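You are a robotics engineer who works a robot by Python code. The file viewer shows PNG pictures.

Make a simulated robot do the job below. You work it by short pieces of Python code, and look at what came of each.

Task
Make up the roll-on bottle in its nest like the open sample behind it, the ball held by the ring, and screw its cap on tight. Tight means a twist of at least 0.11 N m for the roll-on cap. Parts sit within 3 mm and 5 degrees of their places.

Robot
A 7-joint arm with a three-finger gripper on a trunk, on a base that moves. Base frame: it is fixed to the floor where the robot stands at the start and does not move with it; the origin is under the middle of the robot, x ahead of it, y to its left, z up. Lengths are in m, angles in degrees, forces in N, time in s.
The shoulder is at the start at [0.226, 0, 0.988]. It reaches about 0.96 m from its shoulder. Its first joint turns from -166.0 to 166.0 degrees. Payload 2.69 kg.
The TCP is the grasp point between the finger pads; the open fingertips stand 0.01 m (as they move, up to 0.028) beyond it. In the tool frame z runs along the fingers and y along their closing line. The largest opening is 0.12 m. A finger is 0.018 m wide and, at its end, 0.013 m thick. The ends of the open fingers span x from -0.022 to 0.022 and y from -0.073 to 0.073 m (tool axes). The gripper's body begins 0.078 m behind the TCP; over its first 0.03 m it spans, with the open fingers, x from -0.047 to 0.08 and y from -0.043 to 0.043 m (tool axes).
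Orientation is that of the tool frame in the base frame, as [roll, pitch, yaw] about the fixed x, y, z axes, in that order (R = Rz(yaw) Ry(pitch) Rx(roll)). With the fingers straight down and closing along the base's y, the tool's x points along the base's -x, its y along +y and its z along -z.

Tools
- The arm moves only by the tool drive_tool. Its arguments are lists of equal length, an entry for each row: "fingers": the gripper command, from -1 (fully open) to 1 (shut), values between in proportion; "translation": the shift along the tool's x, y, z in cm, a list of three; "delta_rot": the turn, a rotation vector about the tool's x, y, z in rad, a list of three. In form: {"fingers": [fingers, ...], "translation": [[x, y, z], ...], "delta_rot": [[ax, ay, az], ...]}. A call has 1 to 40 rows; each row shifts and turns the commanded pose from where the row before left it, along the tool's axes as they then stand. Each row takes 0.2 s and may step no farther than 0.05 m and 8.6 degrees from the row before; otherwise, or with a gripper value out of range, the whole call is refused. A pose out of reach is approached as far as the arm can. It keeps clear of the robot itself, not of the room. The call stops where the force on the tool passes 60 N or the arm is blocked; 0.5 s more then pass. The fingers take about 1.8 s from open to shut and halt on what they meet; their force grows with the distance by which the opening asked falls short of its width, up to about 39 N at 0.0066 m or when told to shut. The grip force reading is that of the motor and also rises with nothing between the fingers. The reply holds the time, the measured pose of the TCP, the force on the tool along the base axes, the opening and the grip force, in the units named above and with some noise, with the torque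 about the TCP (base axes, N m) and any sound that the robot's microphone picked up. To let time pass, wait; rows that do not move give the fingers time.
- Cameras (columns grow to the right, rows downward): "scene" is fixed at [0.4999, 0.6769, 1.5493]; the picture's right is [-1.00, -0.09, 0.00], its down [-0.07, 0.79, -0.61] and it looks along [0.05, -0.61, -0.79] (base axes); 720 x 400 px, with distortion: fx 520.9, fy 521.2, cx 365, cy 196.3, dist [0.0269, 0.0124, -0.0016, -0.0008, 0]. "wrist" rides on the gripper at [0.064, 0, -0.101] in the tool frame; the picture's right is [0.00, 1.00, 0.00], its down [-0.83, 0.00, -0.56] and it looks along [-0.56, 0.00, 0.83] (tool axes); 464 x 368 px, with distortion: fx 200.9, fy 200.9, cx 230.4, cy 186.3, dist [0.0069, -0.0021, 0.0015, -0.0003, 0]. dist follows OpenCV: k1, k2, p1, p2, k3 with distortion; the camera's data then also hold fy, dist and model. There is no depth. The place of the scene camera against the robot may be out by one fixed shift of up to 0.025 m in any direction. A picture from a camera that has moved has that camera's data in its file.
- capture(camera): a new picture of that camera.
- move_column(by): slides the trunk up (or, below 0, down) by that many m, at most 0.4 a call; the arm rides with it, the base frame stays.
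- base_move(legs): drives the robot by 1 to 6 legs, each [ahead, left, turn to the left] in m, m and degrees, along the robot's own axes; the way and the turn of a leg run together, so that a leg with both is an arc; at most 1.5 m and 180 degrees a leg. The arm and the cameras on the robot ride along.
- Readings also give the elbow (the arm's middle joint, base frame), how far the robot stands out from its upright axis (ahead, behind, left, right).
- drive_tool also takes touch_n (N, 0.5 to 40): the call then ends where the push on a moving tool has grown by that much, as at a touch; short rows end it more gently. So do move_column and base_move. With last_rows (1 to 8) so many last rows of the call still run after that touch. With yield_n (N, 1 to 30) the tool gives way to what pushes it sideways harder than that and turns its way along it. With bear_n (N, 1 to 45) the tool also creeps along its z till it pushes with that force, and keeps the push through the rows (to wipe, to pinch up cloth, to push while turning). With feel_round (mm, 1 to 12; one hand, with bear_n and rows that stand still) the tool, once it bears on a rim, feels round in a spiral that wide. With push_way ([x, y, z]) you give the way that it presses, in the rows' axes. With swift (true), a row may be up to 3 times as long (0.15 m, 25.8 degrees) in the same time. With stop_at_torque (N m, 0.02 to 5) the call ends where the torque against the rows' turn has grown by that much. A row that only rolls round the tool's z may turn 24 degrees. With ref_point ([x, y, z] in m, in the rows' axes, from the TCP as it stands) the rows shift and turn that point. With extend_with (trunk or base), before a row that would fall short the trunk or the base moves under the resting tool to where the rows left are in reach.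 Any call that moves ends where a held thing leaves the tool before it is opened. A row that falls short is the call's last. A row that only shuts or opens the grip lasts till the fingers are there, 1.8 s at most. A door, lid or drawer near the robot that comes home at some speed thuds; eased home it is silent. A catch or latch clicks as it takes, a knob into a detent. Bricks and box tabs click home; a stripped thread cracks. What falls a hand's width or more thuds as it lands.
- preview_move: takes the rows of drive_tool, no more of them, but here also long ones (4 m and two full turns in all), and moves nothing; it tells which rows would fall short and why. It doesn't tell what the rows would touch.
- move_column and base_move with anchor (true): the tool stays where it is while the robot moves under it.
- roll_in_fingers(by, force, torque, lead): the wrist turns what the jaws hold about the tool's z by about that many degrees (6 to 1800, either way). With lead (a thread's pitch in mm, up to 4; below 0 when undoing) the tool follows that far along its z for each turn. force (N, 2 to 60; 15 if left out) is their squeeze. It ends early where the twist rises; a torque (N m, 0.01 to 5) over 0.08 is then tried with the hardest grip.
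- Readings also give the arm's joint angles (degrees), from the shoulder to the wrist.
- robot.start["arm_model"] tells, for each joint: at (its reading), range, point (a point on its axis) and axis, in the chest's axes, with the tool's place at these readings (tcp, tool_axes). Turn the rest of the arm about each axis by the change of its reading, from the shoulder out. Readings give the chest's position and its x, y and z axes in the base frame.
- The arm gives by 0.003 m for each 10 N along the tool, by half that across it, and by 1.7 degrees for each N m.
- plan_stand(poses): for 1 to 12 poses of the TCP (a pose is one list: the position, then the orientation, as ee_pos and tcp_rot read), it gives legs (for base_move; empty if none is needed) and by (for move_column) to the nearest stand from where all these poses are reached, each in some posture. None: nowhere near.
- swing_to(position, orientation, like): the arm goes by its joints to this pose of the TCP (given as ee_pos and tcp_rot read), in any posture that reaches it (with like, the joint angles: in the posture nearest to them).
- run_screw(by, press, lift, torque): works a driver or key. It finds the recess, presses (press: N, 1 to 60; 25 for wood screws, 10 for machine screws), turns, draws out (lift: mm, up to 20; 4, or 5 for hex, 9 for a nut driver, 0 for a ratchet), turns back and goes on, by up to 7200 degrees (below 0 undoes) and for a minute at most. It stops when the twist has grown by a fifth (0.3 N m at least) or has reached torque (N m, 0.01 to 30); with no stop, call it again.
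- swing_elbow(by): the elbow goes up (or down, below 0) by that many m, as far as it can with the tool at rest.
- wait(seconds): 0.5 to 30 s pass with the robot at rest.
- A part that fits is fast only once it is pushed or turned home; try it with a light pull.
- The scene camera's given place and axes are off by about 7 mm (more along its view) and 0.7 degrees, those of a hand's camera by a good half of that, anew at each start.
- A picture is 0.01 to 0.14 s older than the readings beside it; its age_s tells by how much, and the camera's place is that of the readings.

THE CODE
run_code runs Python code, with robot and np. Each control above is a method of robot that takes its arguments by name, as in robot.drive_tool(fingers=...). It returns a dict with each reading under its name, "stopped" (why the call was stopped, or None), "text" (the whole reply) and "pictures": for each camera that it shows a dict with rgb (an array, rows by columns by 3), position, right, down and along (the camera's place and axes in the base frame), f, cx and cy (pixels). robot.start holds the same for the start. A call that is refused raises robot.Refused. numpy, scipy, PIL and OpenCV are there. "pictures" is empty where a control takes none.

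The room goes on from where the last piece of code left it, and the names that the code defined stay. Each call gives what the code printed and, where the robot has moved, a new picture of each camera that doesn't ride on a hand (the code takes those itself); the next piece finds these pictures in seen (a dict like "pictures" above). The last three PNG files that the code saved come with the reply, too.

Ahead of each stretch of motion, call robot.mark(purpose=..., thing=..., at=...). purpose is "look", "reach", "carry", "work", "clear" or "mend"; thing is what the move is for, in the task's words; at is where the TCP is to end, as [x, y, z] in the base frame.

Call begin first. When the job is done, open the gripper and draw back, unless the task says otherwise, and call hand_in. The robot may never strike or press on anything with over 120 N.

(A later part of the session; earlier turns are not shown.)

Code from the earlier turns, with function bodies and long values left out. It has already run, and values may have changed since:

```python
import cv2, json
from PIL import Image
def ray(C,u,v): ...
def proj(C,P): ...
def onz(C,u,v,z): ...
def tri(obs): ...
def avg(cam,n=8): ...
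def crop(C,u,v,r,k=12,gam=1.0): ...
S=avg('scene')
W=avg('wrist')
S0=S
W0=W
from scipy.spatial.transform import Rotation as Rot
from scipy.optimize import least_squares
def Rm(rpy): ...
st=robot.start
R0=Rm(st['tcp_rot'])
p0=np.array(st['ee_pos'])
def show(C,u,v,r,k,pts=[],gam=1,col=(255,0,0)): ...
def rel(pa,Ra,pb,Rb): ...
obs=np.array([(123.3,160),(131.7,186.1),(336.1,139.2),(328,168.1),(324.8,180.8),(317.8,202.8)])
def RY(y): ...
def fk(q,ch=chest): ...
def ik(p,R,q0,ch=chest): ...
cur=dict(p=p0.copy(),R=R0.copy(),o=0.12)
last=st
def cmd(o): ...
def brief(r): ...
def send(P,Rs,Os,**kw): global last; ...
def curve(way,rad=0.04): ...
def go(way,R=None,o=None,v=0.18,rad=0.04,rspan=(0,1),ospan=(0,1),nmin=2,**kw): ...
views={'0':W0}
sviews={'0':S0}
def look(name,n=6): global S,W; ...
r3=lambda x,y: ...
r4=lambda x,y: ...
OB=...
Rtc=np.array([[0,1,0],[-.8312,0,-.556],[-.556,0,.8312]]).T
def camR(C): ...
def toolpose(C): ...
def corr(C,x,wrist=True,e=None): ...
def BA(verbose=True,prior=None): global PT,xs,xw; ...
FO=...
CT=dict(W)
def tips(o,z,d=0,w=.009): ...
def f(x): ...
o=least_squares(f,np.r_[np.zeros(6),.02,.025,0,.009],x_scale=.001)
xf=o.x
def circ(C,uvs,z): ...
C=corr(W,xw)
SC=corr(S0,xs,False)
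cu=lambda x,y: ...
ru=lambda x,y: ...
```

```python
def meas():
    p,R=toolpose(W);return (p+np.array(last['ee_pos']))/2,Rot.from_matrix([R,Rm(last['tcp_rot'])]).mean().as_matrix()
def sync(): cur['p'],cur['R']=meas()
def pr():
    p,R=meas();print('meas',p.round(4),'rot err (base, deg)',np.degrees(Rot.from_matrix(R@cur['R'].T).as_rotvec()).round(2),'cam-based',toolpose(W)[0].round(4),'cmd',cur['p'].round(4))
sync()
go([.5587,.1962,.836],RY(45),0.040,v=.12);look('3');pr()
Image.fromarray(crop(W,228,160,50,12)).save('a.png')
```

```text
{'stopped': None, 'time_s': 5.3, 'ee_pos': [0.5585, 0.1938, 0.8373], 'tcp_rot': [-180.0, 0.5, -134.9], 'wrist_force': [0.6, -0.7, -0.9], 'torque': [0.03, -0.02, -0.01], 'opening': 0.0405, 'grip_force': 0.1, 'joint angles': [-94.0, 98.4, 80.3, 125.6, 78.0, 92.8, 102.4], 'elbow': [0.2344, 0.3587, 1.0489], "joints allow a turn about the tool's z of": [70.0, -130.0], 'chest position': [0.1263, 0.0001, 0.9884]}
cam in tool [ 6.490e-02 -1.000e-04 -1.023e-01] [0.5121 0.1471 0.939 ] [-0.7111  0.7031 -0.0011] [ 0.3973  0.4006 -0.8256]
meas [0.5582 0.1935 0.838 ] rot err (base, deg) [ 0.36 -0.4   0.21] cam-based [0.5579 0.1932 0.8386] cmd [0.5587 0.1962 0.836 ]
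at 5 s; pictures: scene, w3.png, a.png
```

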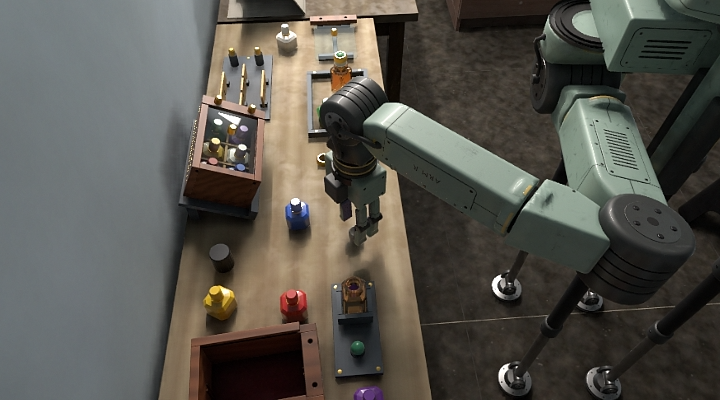

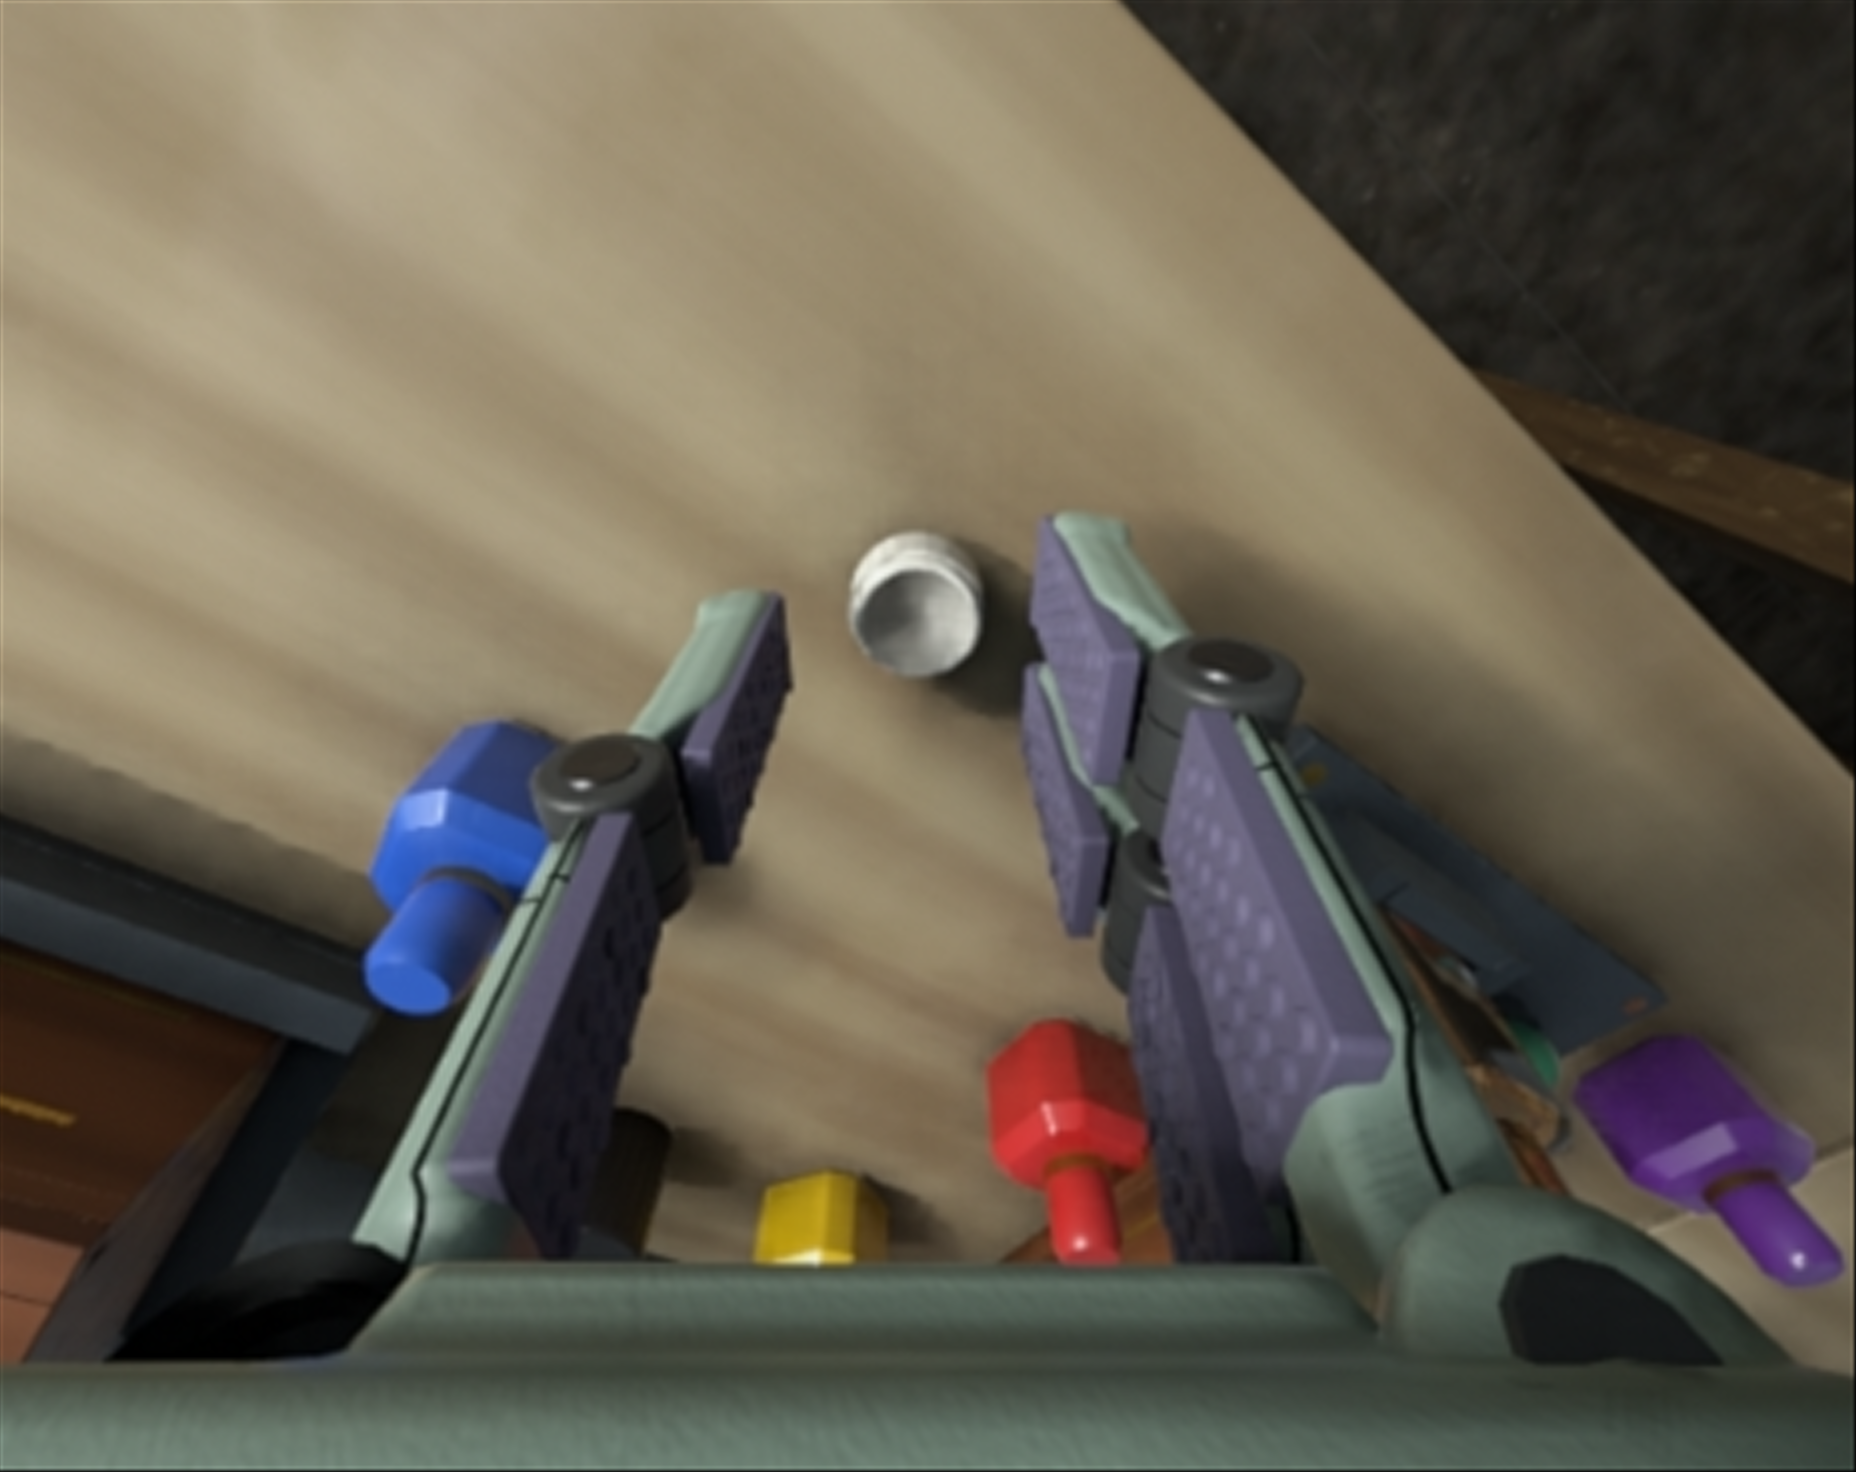

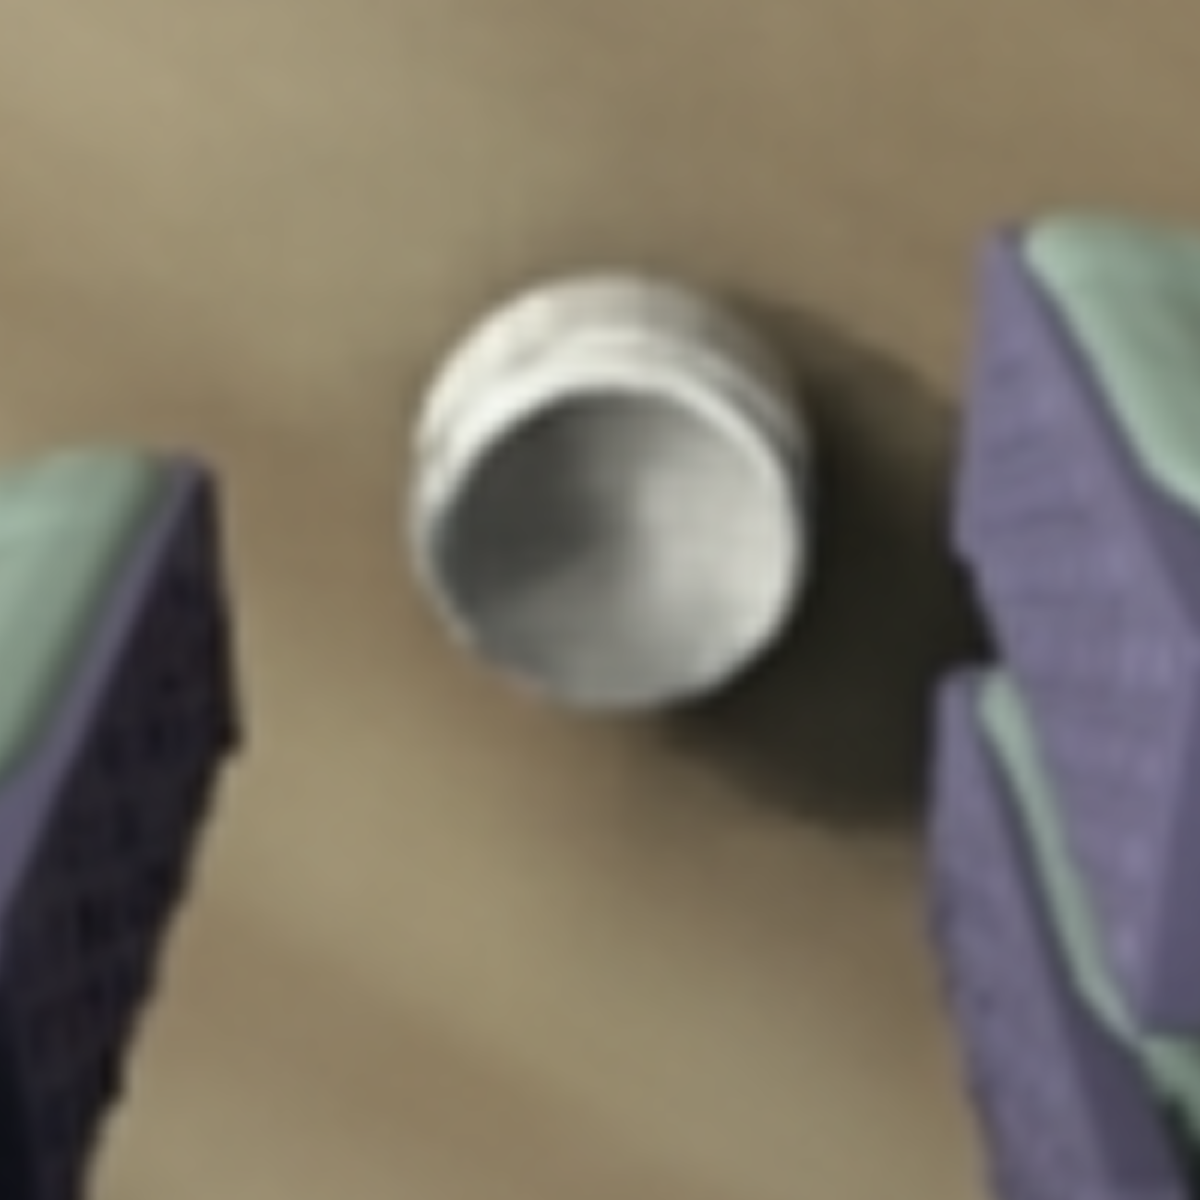

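```python
# restore true commanded pose
p2=(toolpose(views['2'])[0]+views['2']['p'])/2;R2=Rot.from_matrix([toolpose(views['2'])[1],views['2']['R']]).mean().as_matrix()
cur['p']=views['2']['cp']+RY(45)@R2.T@(cur['p']-p2);cur['R']=RY(45)@R2.T@cur['R'];pr()
W['cp']=cur['p'].copy()
def fuse(C):
    # average the two independent pose readings
    p,R=toolpose(C);p=(p+C['p'])/2;R=Rot.from_matrix([R,C['R']]).mean().as_matrix()
    C['position']=p+R@np.array([.064,0,-.101]);C['right'],C['down'],C['along']=(R@Rtc).T
for k in views: fuse(views[k])
OB['cup']['3']=(229.0,154.8);OB['blue']['3']=r4(407,985);OB['ps_lh']['3']=r4(1634,1005);OB['ps_ll']={'3':r4(1314,773),'S':(369.8,284)};OB['purple']['3']=r4(1808,1266)
BA(True,(xf[:3],np.array([.0007,.0007,.001])))
C=corr(W,xw);c3=lambda x,y:(178+x/12,110+y/12)
print(circ(C,[c3(415,545),c3(808,545),c3(612,714),c3(470,655),c3(750,668),c3(612,362)],PT['cup'][2]))
p,R=toolpose(W);print('cup in tool',R.T@(PT['cup']-p))
CTc=corr(CT,xf[:6]);print(onz(CTc,229,154.8,(R.T@(PT['cup']-p))[2]))
def ring3(c,d,z,n=48): 
    a=np.linspace(0,2*np.pi,n,endpoint=False);return np.c_[c[0]+d/2*np.cos(a),c[1]+d/2*np.sin(a),np.full(n,z)]
c=PT['cup']
Image.fromarray(np.hstack([show(W,228,155,30,15,np.vstack([proj(C,ring3(c,.0245,c[2])),proj(C,ring3(c,.025,c[2]-.015))])),show(S0,356,234,20,22.5,np.vstack([proj(corr(S0,xs,False),ring3(c,d,c[2]-h)) for d,h in[(.0245,0),(.025,.015),(.016,.024)]]))])).save('a.png')
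```

```text
meas [0.5582 0.1935 0.838 ] rot err (base, deg) [0.04 0.04 0.11] cam-based [0.5579 0.1932 0.8386] cmd [0.5584 0.1942 0.8387]
scene [-0.0022  0.0071 -0.0054 -0.0046 -0.0025 -0.0023] 
wrist [-0.0025  0.0031  0.0047  0.0046 -0.0035  0.0007] sd [0.0007 0.0007 0.001  0.0031 0.0024 0.0035] cost 18.866139089079557
fs_ll [ 0.5923 -0.2358  0.7917] [ 0.1 -0.2 -0.1  0.1]
fs_lh [ 0.5619 -0.0568  0.7934] [-0.2 -0.2  0.1  0.3  0.2 -0.1]
fs_hl [ 0.691  -0.2175  0.793 ] [ 0.1 -0.1 -0.1 -0.1]
ring [0.6386 0.0253 0.7871] [ 0.2  0.2 -0.4  0.1  0.1 -0.2 -0.1  0.1]
cup [0.5578 0.1954 0.799 ] [ 0.1 -0.1 -0.   0.  -0.   0.1]
green [ 0.6428 -0.0831  0.8353] [-0.1  0.3  0.2  0.2]
blue [0.6629 0.1693 0.8359] [-0.1  0.3 -0.  -0.6  0.2 -0.1]
cap [0.7729 0.2666 0.815 ] [ 0.1  0.5 -0.2 -0.2  0.1  0.2]
yellow [0.7543 0.3429 0.8346] [-0.3  0.1  0.2  0.   0.   0. ]
red [0.6396 0.3395 0.8337] [ 0.2 -0.1 -0.2 -0.1]
purple [0.5116 0.4747 0.8346] [ 0.  -0.2  0.   0.5  0.8 -0.  -0.2  0. ]
ps_lh [0.5031 0.423  0.787 ] [-0.1 -0.2  0.  -0.1 -0.3  0.   0.1  0.1]
ball [0.535  0.3999 0.8001] [ 0.1 -0.2 -0.2 -0.1]
cpur [0.7757 0.0385 0.8678] [ 0.2  0.2 -0.1 -0.2 -0.   0.1]
cwhite [0.7682 0.0838 0.8674] [-0.  0. -0.  0.  0.  0.]
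cblue [0.7603 0.1291 0.8673] [-0.3  0.1 -0.   0.   0.2  0.4]
cgreen [0.8162 0.0457 0.8875] [-0.2  0.1  0.2 -0.1 -0.  -0.1]
cyel [0.8093 0.0908 0.8874] [ 0.  -0.3  0.2 -0.  -0.2 -0.5]
cred [0.8017 0.136  0.8871] [ 0.1 -0.2 -0.1  0.1 -0.   0.1]
ccorner [0.7202 0.156  0.8659] [ 0.5 -0.1 -0.2 -0.  -0.   0.2]
ps_ll [0.5252 0.2886 0.7873] [-0.   0.   0.1  0. ]
(array([0.558 , 0.1956]), np.float64(0.0238), np.float64(0.00015))
cup in tool [-0.00071184  0.00163253  0.03897552]
[-0.00079108  0.00106269  0.03897552]
at 5 s; pictures: a.png
```

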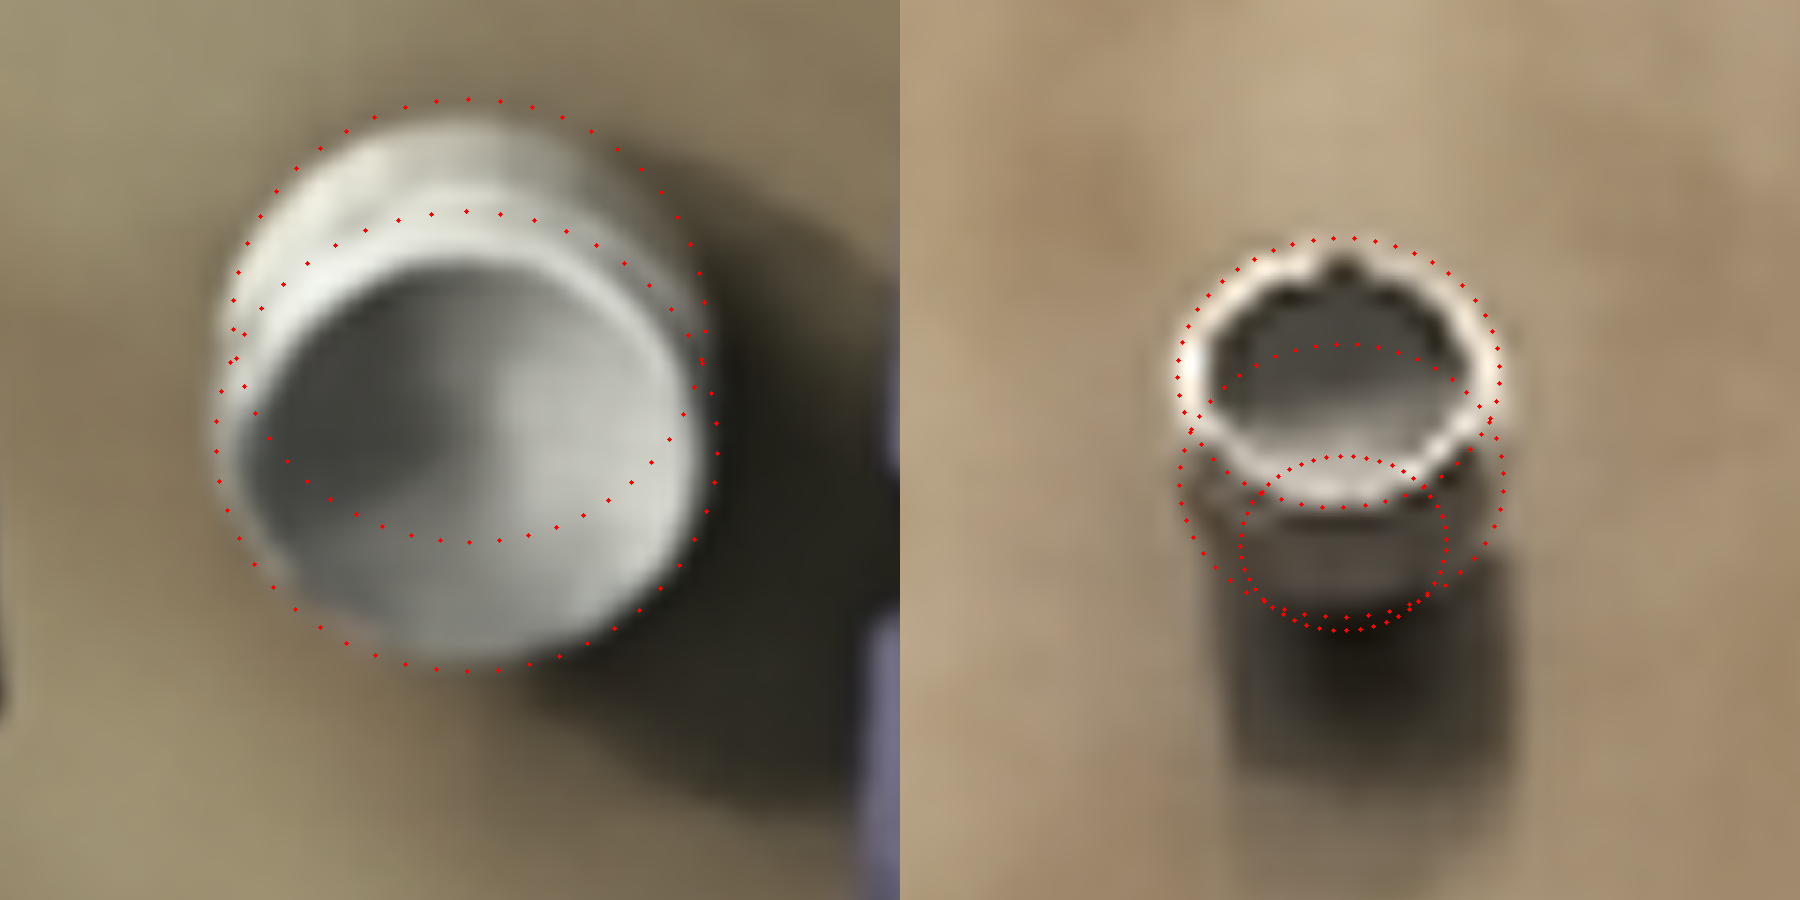

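```python
go([.5582,.1957,.8170],RY(45),0.034,v=.06)
def grip(o,n=3,extra=2):
    Os=list(np.linspace(cur['o'],o,n+1)[1:])+[o]*extra
    return send([cur['p']]*len(Os),[cur['R']]*len(Os),Os)
look('4');pr()
grip(0.014,3,1);look('5');pr()
Image.fromarray(np.hstack([crop(views['4'],228,165,45,10),crop(W,228,165,45,10)])).save('a.png')
import os;os.remove('w4.png');os.remove('w5.png')
```

```text
{'stopped': None, 'time_s': 6.3, 'ee_pos': [0.5566, 0.1955, 0.8176], 'tcp_rot': [180.0, -0.1, -135.0], 'wrist_force': [0.4, 0.3, -1.1], 'torque': [-0.03, 0.01, 0.01], 'opening': 0.0354, 'grip_force': 0.0, 'joint angles': [-94.4, 96.9, 83.0, 126.0, 80.1, 91.6, 102.8], 'elbow': [0.2302, 0.3571, 1.0337], "joints allow a turn about the tool's z of": [70.0, -160.0], 'chest position': [0.1263, 0.0001, 0.9884]}
cam in tool [ 0.064   0.0001 -0.0997] [0.5114 0.1505 0.9174] [-0.7106  0.7036 -0.0014] [ 0.3909  0.3931 -0.8322]
meas [0.5565 0.1956 0.8169] rot err (base, deg) [-0.1   0.04  0.14] cam-based [0.5564 0.1957 0.8163] cmd [0.5582 0.1957 0.817 ]
{'stopped': None, 'time_s': 7.8, 'ee_pos': [0.5568, 0.1956, 0.8177], 'tcp_rot': [180.0, -0.1, -135.0], 'wrist_force': [0.2, 0.3, -0.8], 'mean force': [0.12, -0.06, -0.15], 'torque': [0.02, -0.02, 0.0], 'opening': 0.0243, 'grip_force': 36.6, 'joint angles': [-94.4, 96.9, 83.0, 126.0, 80.2, 91.6, 102.8], 'elbow': [0.2302, 0.3571, 1.0337], "joints allow a turn about the tool's z of": [70.0, -160.0], 'chest position': [0.1263, 0.0001, 0.9884]}
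cam in tool [ 0.064   0.0001 -0.0997] [0.5116 0.1505 0.9175] [-0.7107  0.7035 -0.0015] [ 0.3911  0.3933 -0.8321]
meas [0.5567 0.1957 0.817 ] rot err (base, deg) [-0.1   0.04  0.15] cam-based [0.5566 0.1958 0.8164] cmd [0.5582 0.1957 0.817 ]
at 8 s; pictures: scene, a.png
```

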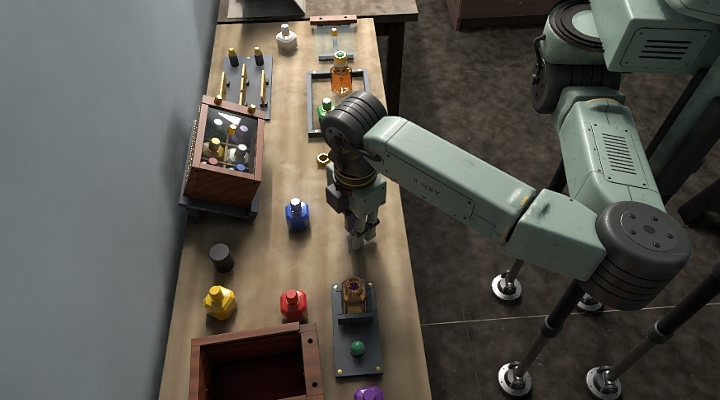

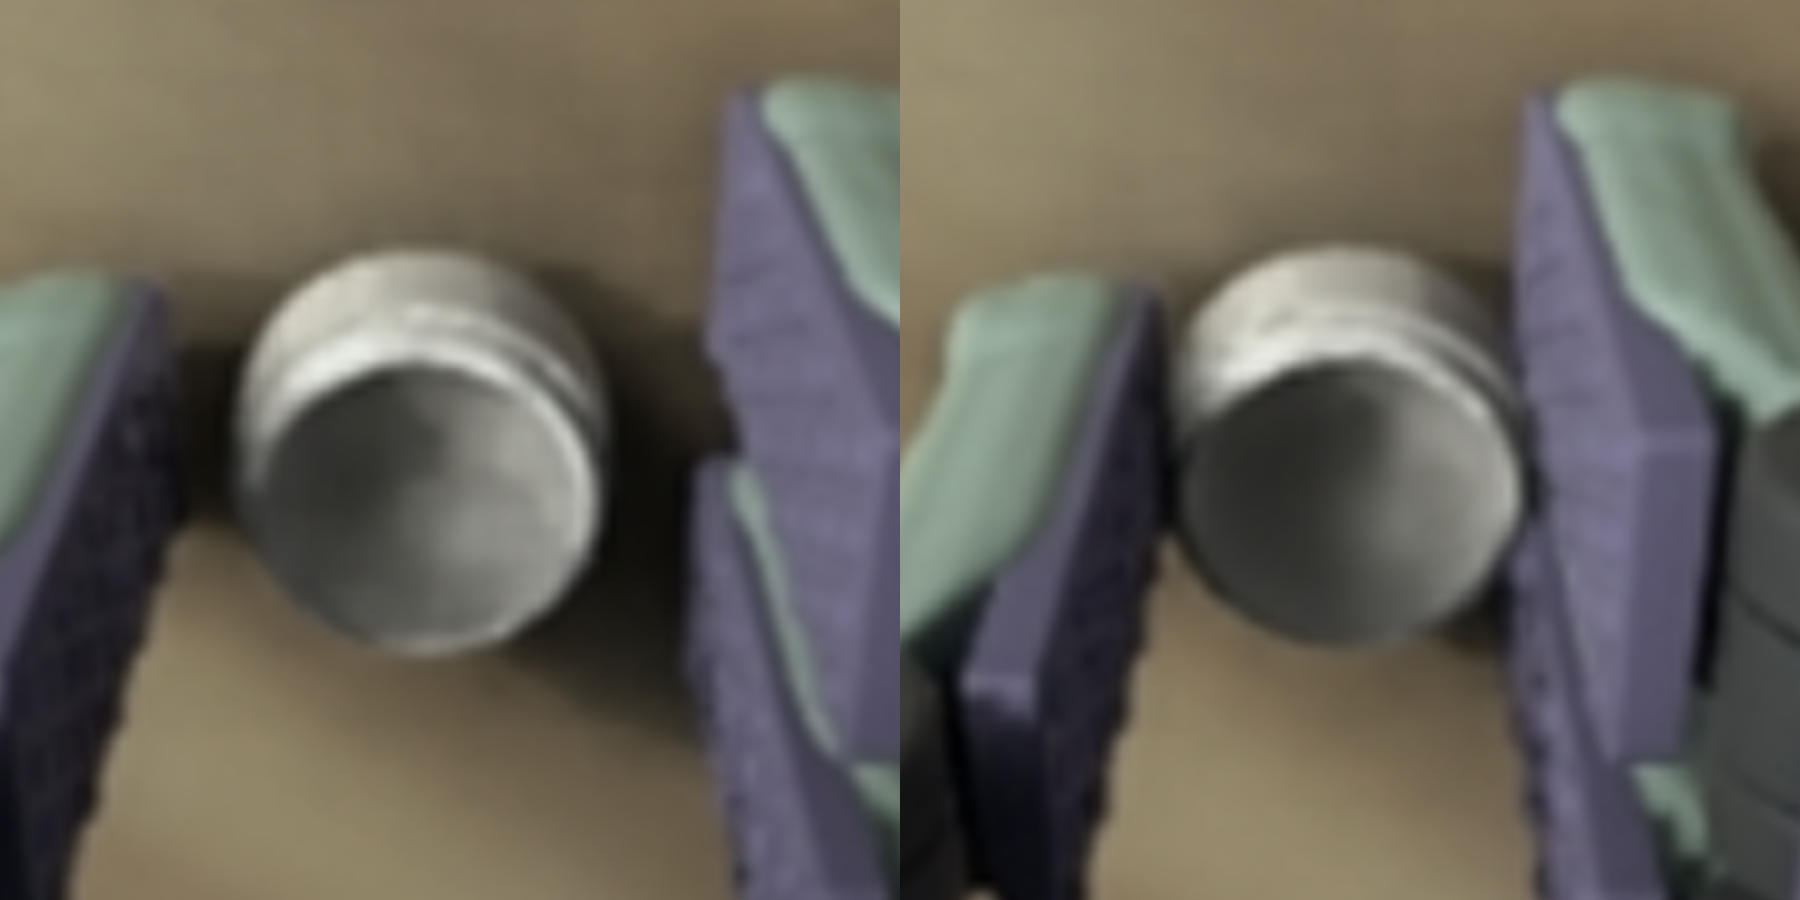

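```python
for k in '45': fuse(views[k])
def look(name,n=6,save=True):
    global W,S
    W=avg('wrist',n);S=avg('scene',n)
    W['p']=np.array(last['ee_pos']);W['R']=Rm(last['tcp_rot']);W['cp']=cur['p'].copy();fuse(W)
    views[name]=W;sviews[name]=S
    p,R=toolpose(W);print(name,'meas',p.round(4),'rot err',np.degrees(Rot.from_matrix(R@cur['R'].T).as_rotvec()).round(2),'cmd',cur['p'].round(4))
    if save: Image.fromarray(cv2.warpAffine(W['rgb'],np.array([[4,0,0],[0,4,0]],float),(464*4,368*4),flags=cv2.INTER_CUBIC)).save(f'w{name}.png')
robot.mark(purpose='carry',thing='white ball housing to the roll-on bottle neck',at=[.5465,.329,.895])
go([[.5582,.1975,.94],[.547,.329,.955]],v=.22,rad=.07);look('6')
Image.fromarray(np.hstack([crop(W,228,150,45,10,.8),crop(S,355,280,45,10,.8)])).save('a.png')
```

```text
{'stopped': None, 'time_s': 10.1, 'ee_pos': [0.5463, 0.3282, 0.9544], 'tcp_rot': [180.0, -0.1, -135.0], 'wrist_force': [-0.4, 0.1, -0.5], 'torque': [-0.01, 0.0, -0.01], 'opening': 0.0243, 'grip_force': 36.0, 'joint angles': [-100.5, 106.4, 72.4, 103.5, 69.4, 102.5, 127.1], 'elbow': [0.1933, 0.3436, 1.0981], "joints allow a turn about the tool's z of": [40.0, -40.0], 'chest position': [0.1265, -0.0004, 0.9866]}
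6 meas [0.547  0.328  0.9542] rot err [-0.12  0.1   0.16] cmd [0.547 0.329 0.955]
at 10 s; pictures: scene, w6.png, a.png
```

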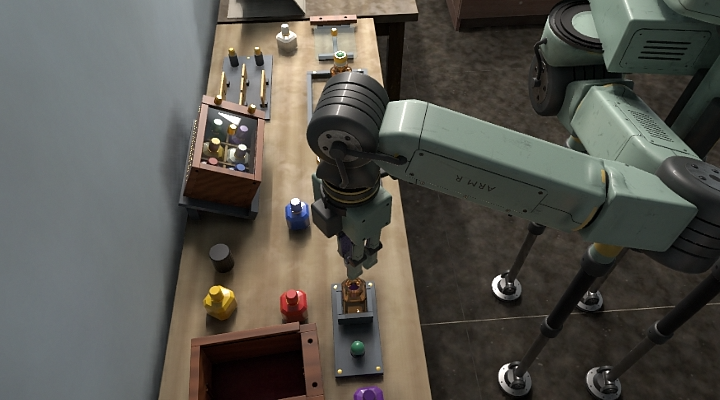

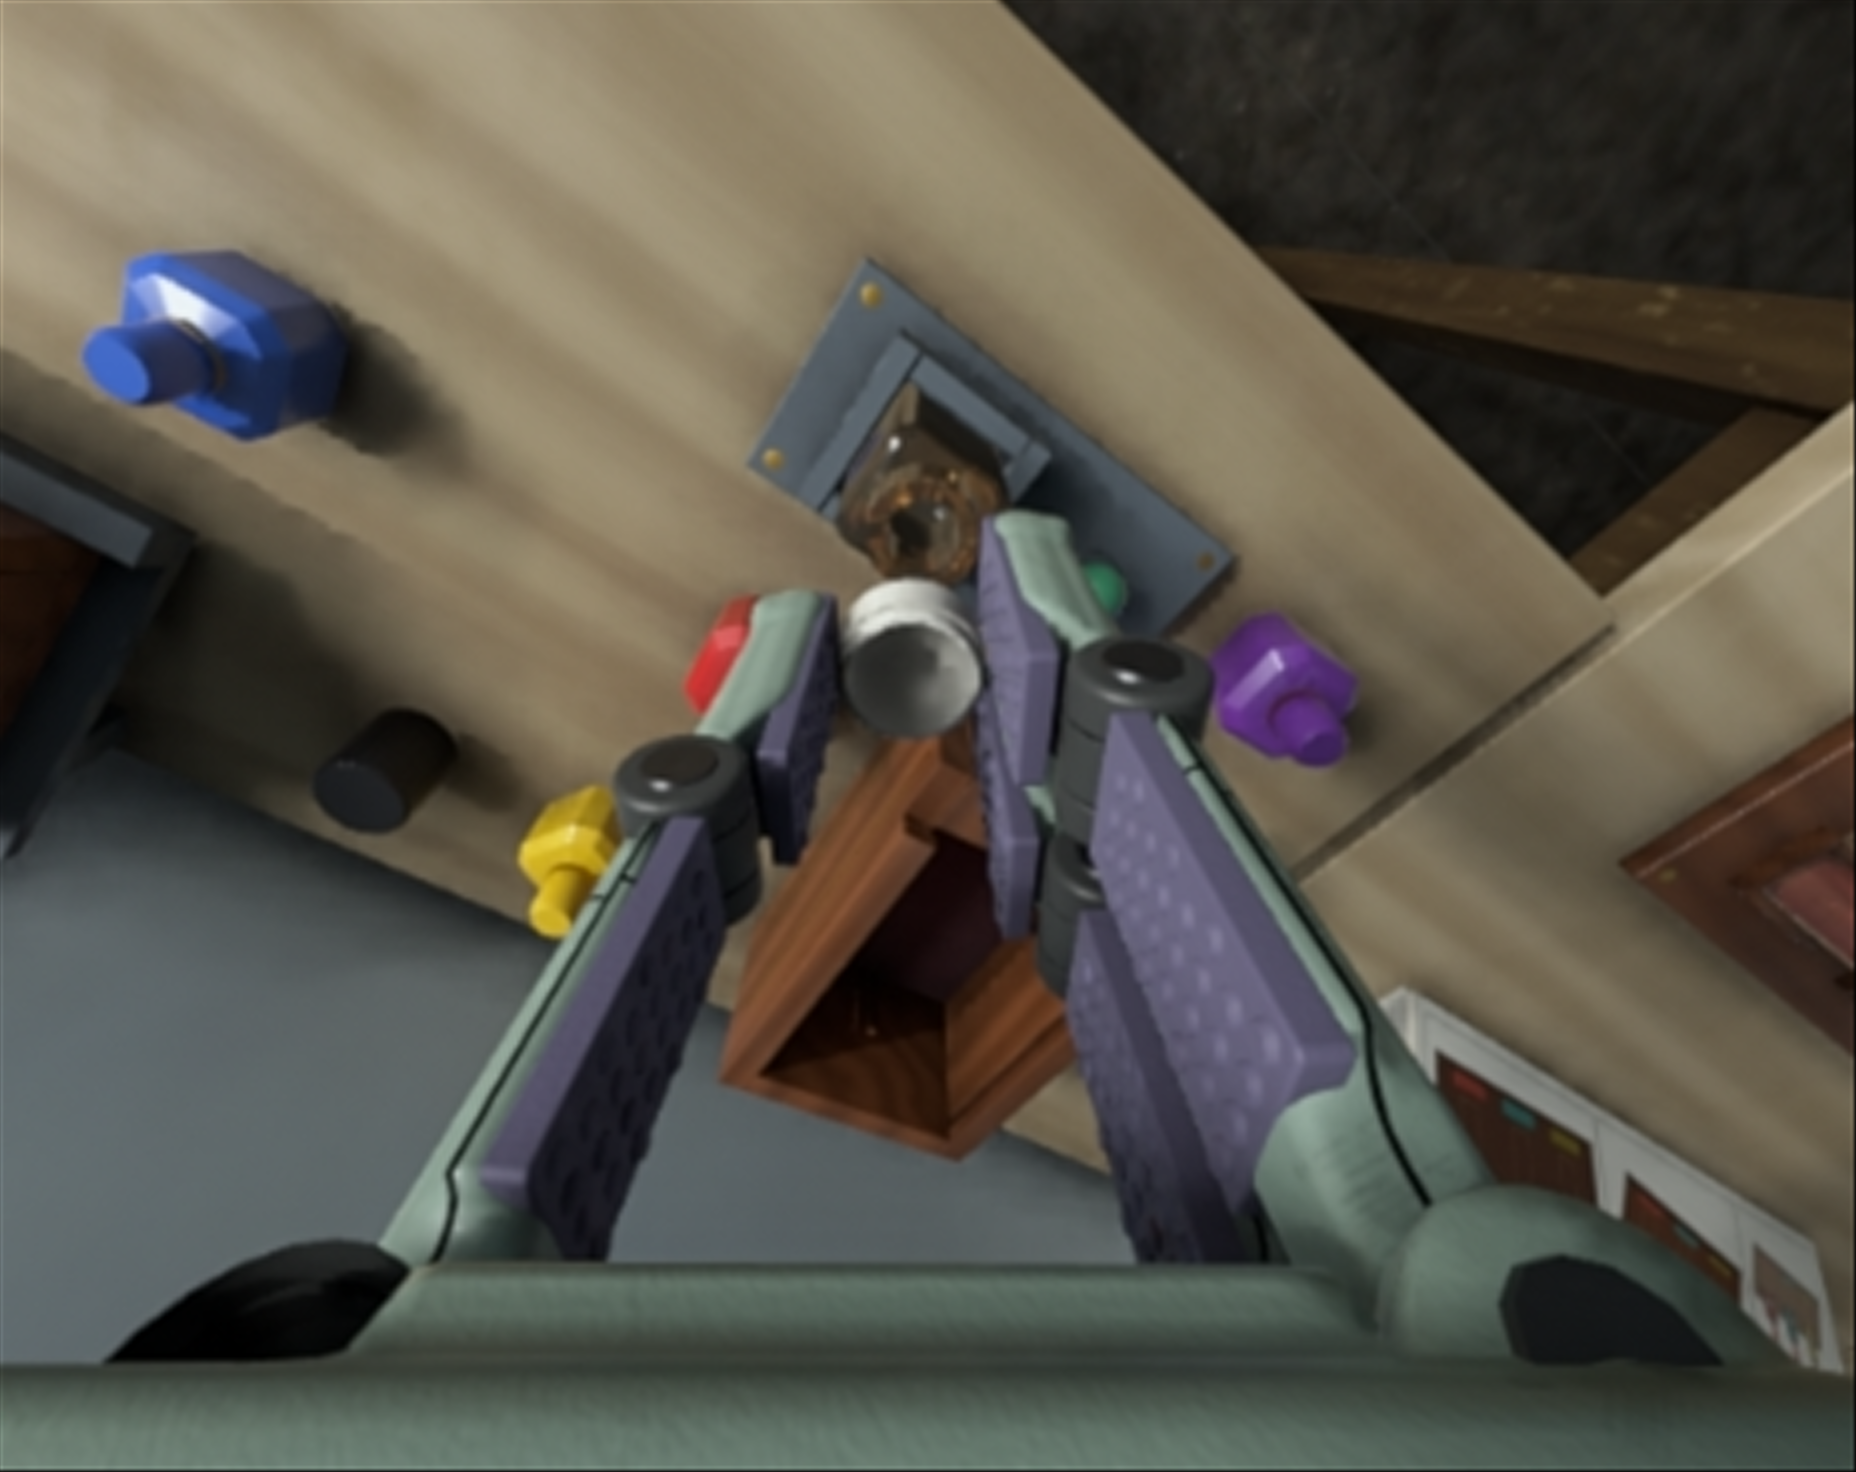

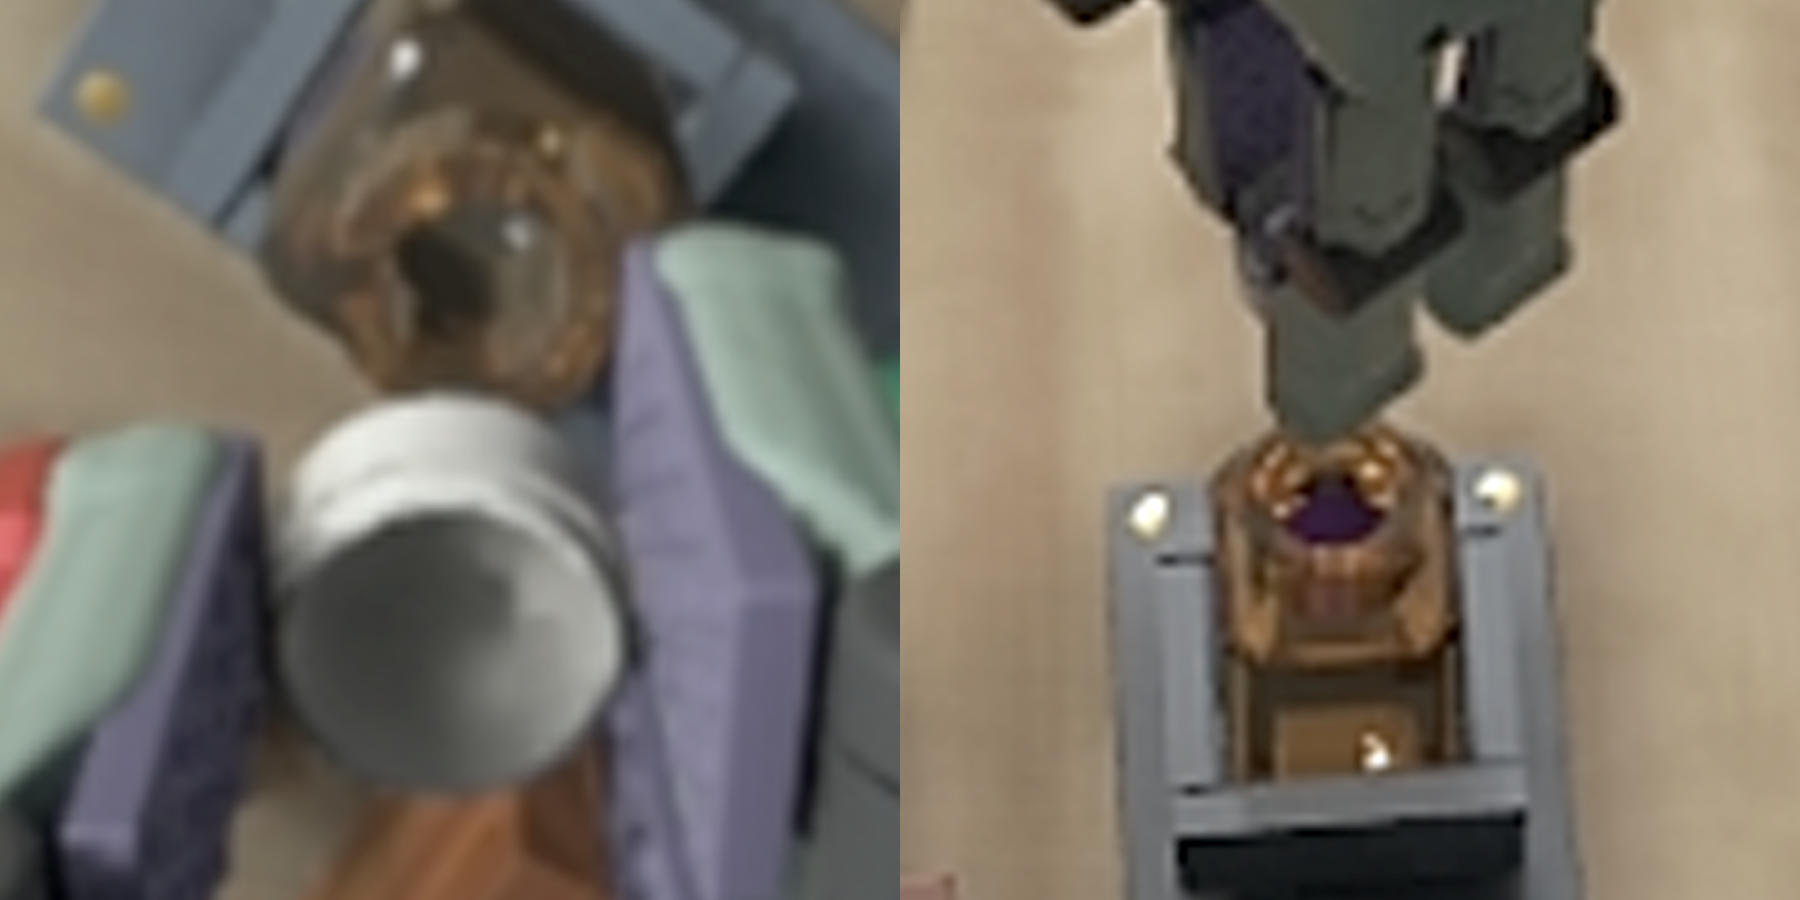

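```python
for n,uv in dict(ps_ll=(871,295),ps_lh=(1205,560),blue=(116,366),cap=(361,796),yellow=(551,918),purple=(1324,746),ball=(1101,588)).items(): OB[n]['6']=r4(*uv)
OB['ps_hl']={'6':r4(772,459),'S':(335,286.2)}
OB['boxc']={'6':r4(719,1079),'S':r3(575,1018)}
OB['boxn']={'6':r4(905,820),'S':r3(895,968)}
OB['nest_lh']={'6':r4(1051,456),'S':(372.3,315.8)}
OB['cup']['4']=(183+42.3,120+50.0)
BA(True,(xf[:3],np.array([.0007,.0007,.001])))
C=corr(W,xw);SC=corr(S0,xs,False)
print(tri([(C,183+47.7,105+28.7),(SC,353.1,283.6)]))
N=tri([(C,183+47.7,105+28.7),(SC,353.1,283.6)])[0]
def stretch(im,lo=1,hi=97):
    a,b=np.percentile(im,[lo,hi]);return ((im.astype(float)-a)/(b-a)*255).clip(0,255).astype(np.uint8)
def sh(C,u,v,r,k,P=None,gam=1,col=(0,255,0)):
    o=stretch(crop(C,u,v,r,k,gam)).copy()
    if P is not None:
        for q in proj(C,P): cv2.circle(o,(int(round((q[0]-u+r)*k)),int(round((q[1]-v+r)*k))),2,col,-1)
    return o
P=np.vstack([ring3(N,.025,N[2]),ring3(N,.0175,N[2])])
Image.fromarray(np.vstack([np.hstack([sh(C,230,128,25,14),sh(SC,353,287,17.5,20)]),np.hstack([sh(C,230,128,25,14,P),sh(SC,353,287,17.5,20,P)])])).save('a.png')
Image.fromarray(np.hstack([sh(C,230,108,45,10),sh(SC,354,303,25,18)])).save('b.png')
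```

```text
scene [-0.0066  0.0082 -0.0056 -0.004  -0.0073 -0.0007] 
wrist [-0.0025  0.003   0.0047  0.0032 -0.0019 -0.0004] sd [0.0007 0.0007 0.001  0.0024 0.002  0.0024] cost 31.86160992694441
fs_ll [ 0.5933 -0.2353  0.7912] [ 0.1 -0.3 -0.1  0.1]
fs_lh [ 0.5624 -0.0562  0.7932] [-0.2 -0.2  0.1  0.3  0.2 -0.1]
fs_hl [ 0.6919 -0.2168  0.7932] [ 0.  -0.1 -0.  -0.1]
ring [0.6391 0.0261 0.7873] [ 0.2  0.2 -0.4  0.1  0.1 -0.2 -0.1  0.1]
cup [0.558  0.1962 0.799 ] [ 0.1 -0.  -0.1 -0.1  0.   0.1 -0.  -0.1]
green [ 0.6432 -0.0824  0.8355] [-0.1  0.3  0.2  0.2]
blue [0.6627 0.17   0.8364] [-0.1  0.2  0.1 -0.8  0.2 -0.1 -0.1  0.1]
cap [0.7729 0.2676 0.8153] [ 0.1  0.3 -0.1 -0.3  0.2  0.3 -0.1  0.2]
yellow [0.7542 0.344  0.8355] [-0.3  0.1  0.2  0.1 -0.1 -0.1  0.2 -0.2]
red [0.6395 0.3406 0.8341] [ 0.3 -0.1 -0.3 -0.1]
purple [0.5112 0.4762 0.8352] [ 0.1 -0.   0.1  0.7  0.6  0.2 -0.1  0.1 -0.8 -0.7]
ps_lh [0.5028 0.424  0.7875] [-0.2 -0.2 -0.1 -0.1 -0.3 -0.1  0.1  0.   0.3  0.1]
ball [0.534  0.4009 0.8001] [ 0.2 -0.6  0.3 -0.  -0.8  0.6]
cpur [0.7758 0.0394 0.8684] [ 0.2  0.2 -0.2 -0.1 -0.   0.1]
cwhite [0.7683 0.0847 0.868 ] [-0.  0. -0.  0.  0.  0.]
cblue [0.7603 0.13   0.8678] [-0.3  0.1 -0.   0.1  0.2  0.4]
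cgreen [0.8163 0.0466 0.8882] [-0.2  0.1  0.2 -0.   0.  -0.1]
cyel [0.8094 0.0918 0.888 ] [ 0.  -0.3  0.2 -0.  -0.1 -0.4]
cred [0.8017 0.1369 0.8876] [ 0.1 -0.3 -0.1  0.1  0.   0.1]
ccorner [0.7202 0.1569 0.8664] [ 0.5 -0.2 -0.2  0.  -0.1  0.1]
ps_ll [0.5254 0.2896 0.7874] [-0.2  0.2 -0.1 -0.   0.3 -0.3]
ps_hl [0.5811 0.2986 0.7879] [ 0.1 -0.1 -0.2 -0.1]
boxc [0.7577 0.4309 0.8592] [ 0.2 -0.1 -0.1 -0.1]
boxn [0.6169 0.3936 0.8552] [-0.4  0.2  0.5  0.2]
nest_lh [0.5165 0.3541 0.8098] [ 0.1 -0.1 -0.3 -0. ]
(array([0.54631011, 0.33145302, 0.86460177]), [0.0, 0.0])
at 10 s; pictures: a.png, b.png
```

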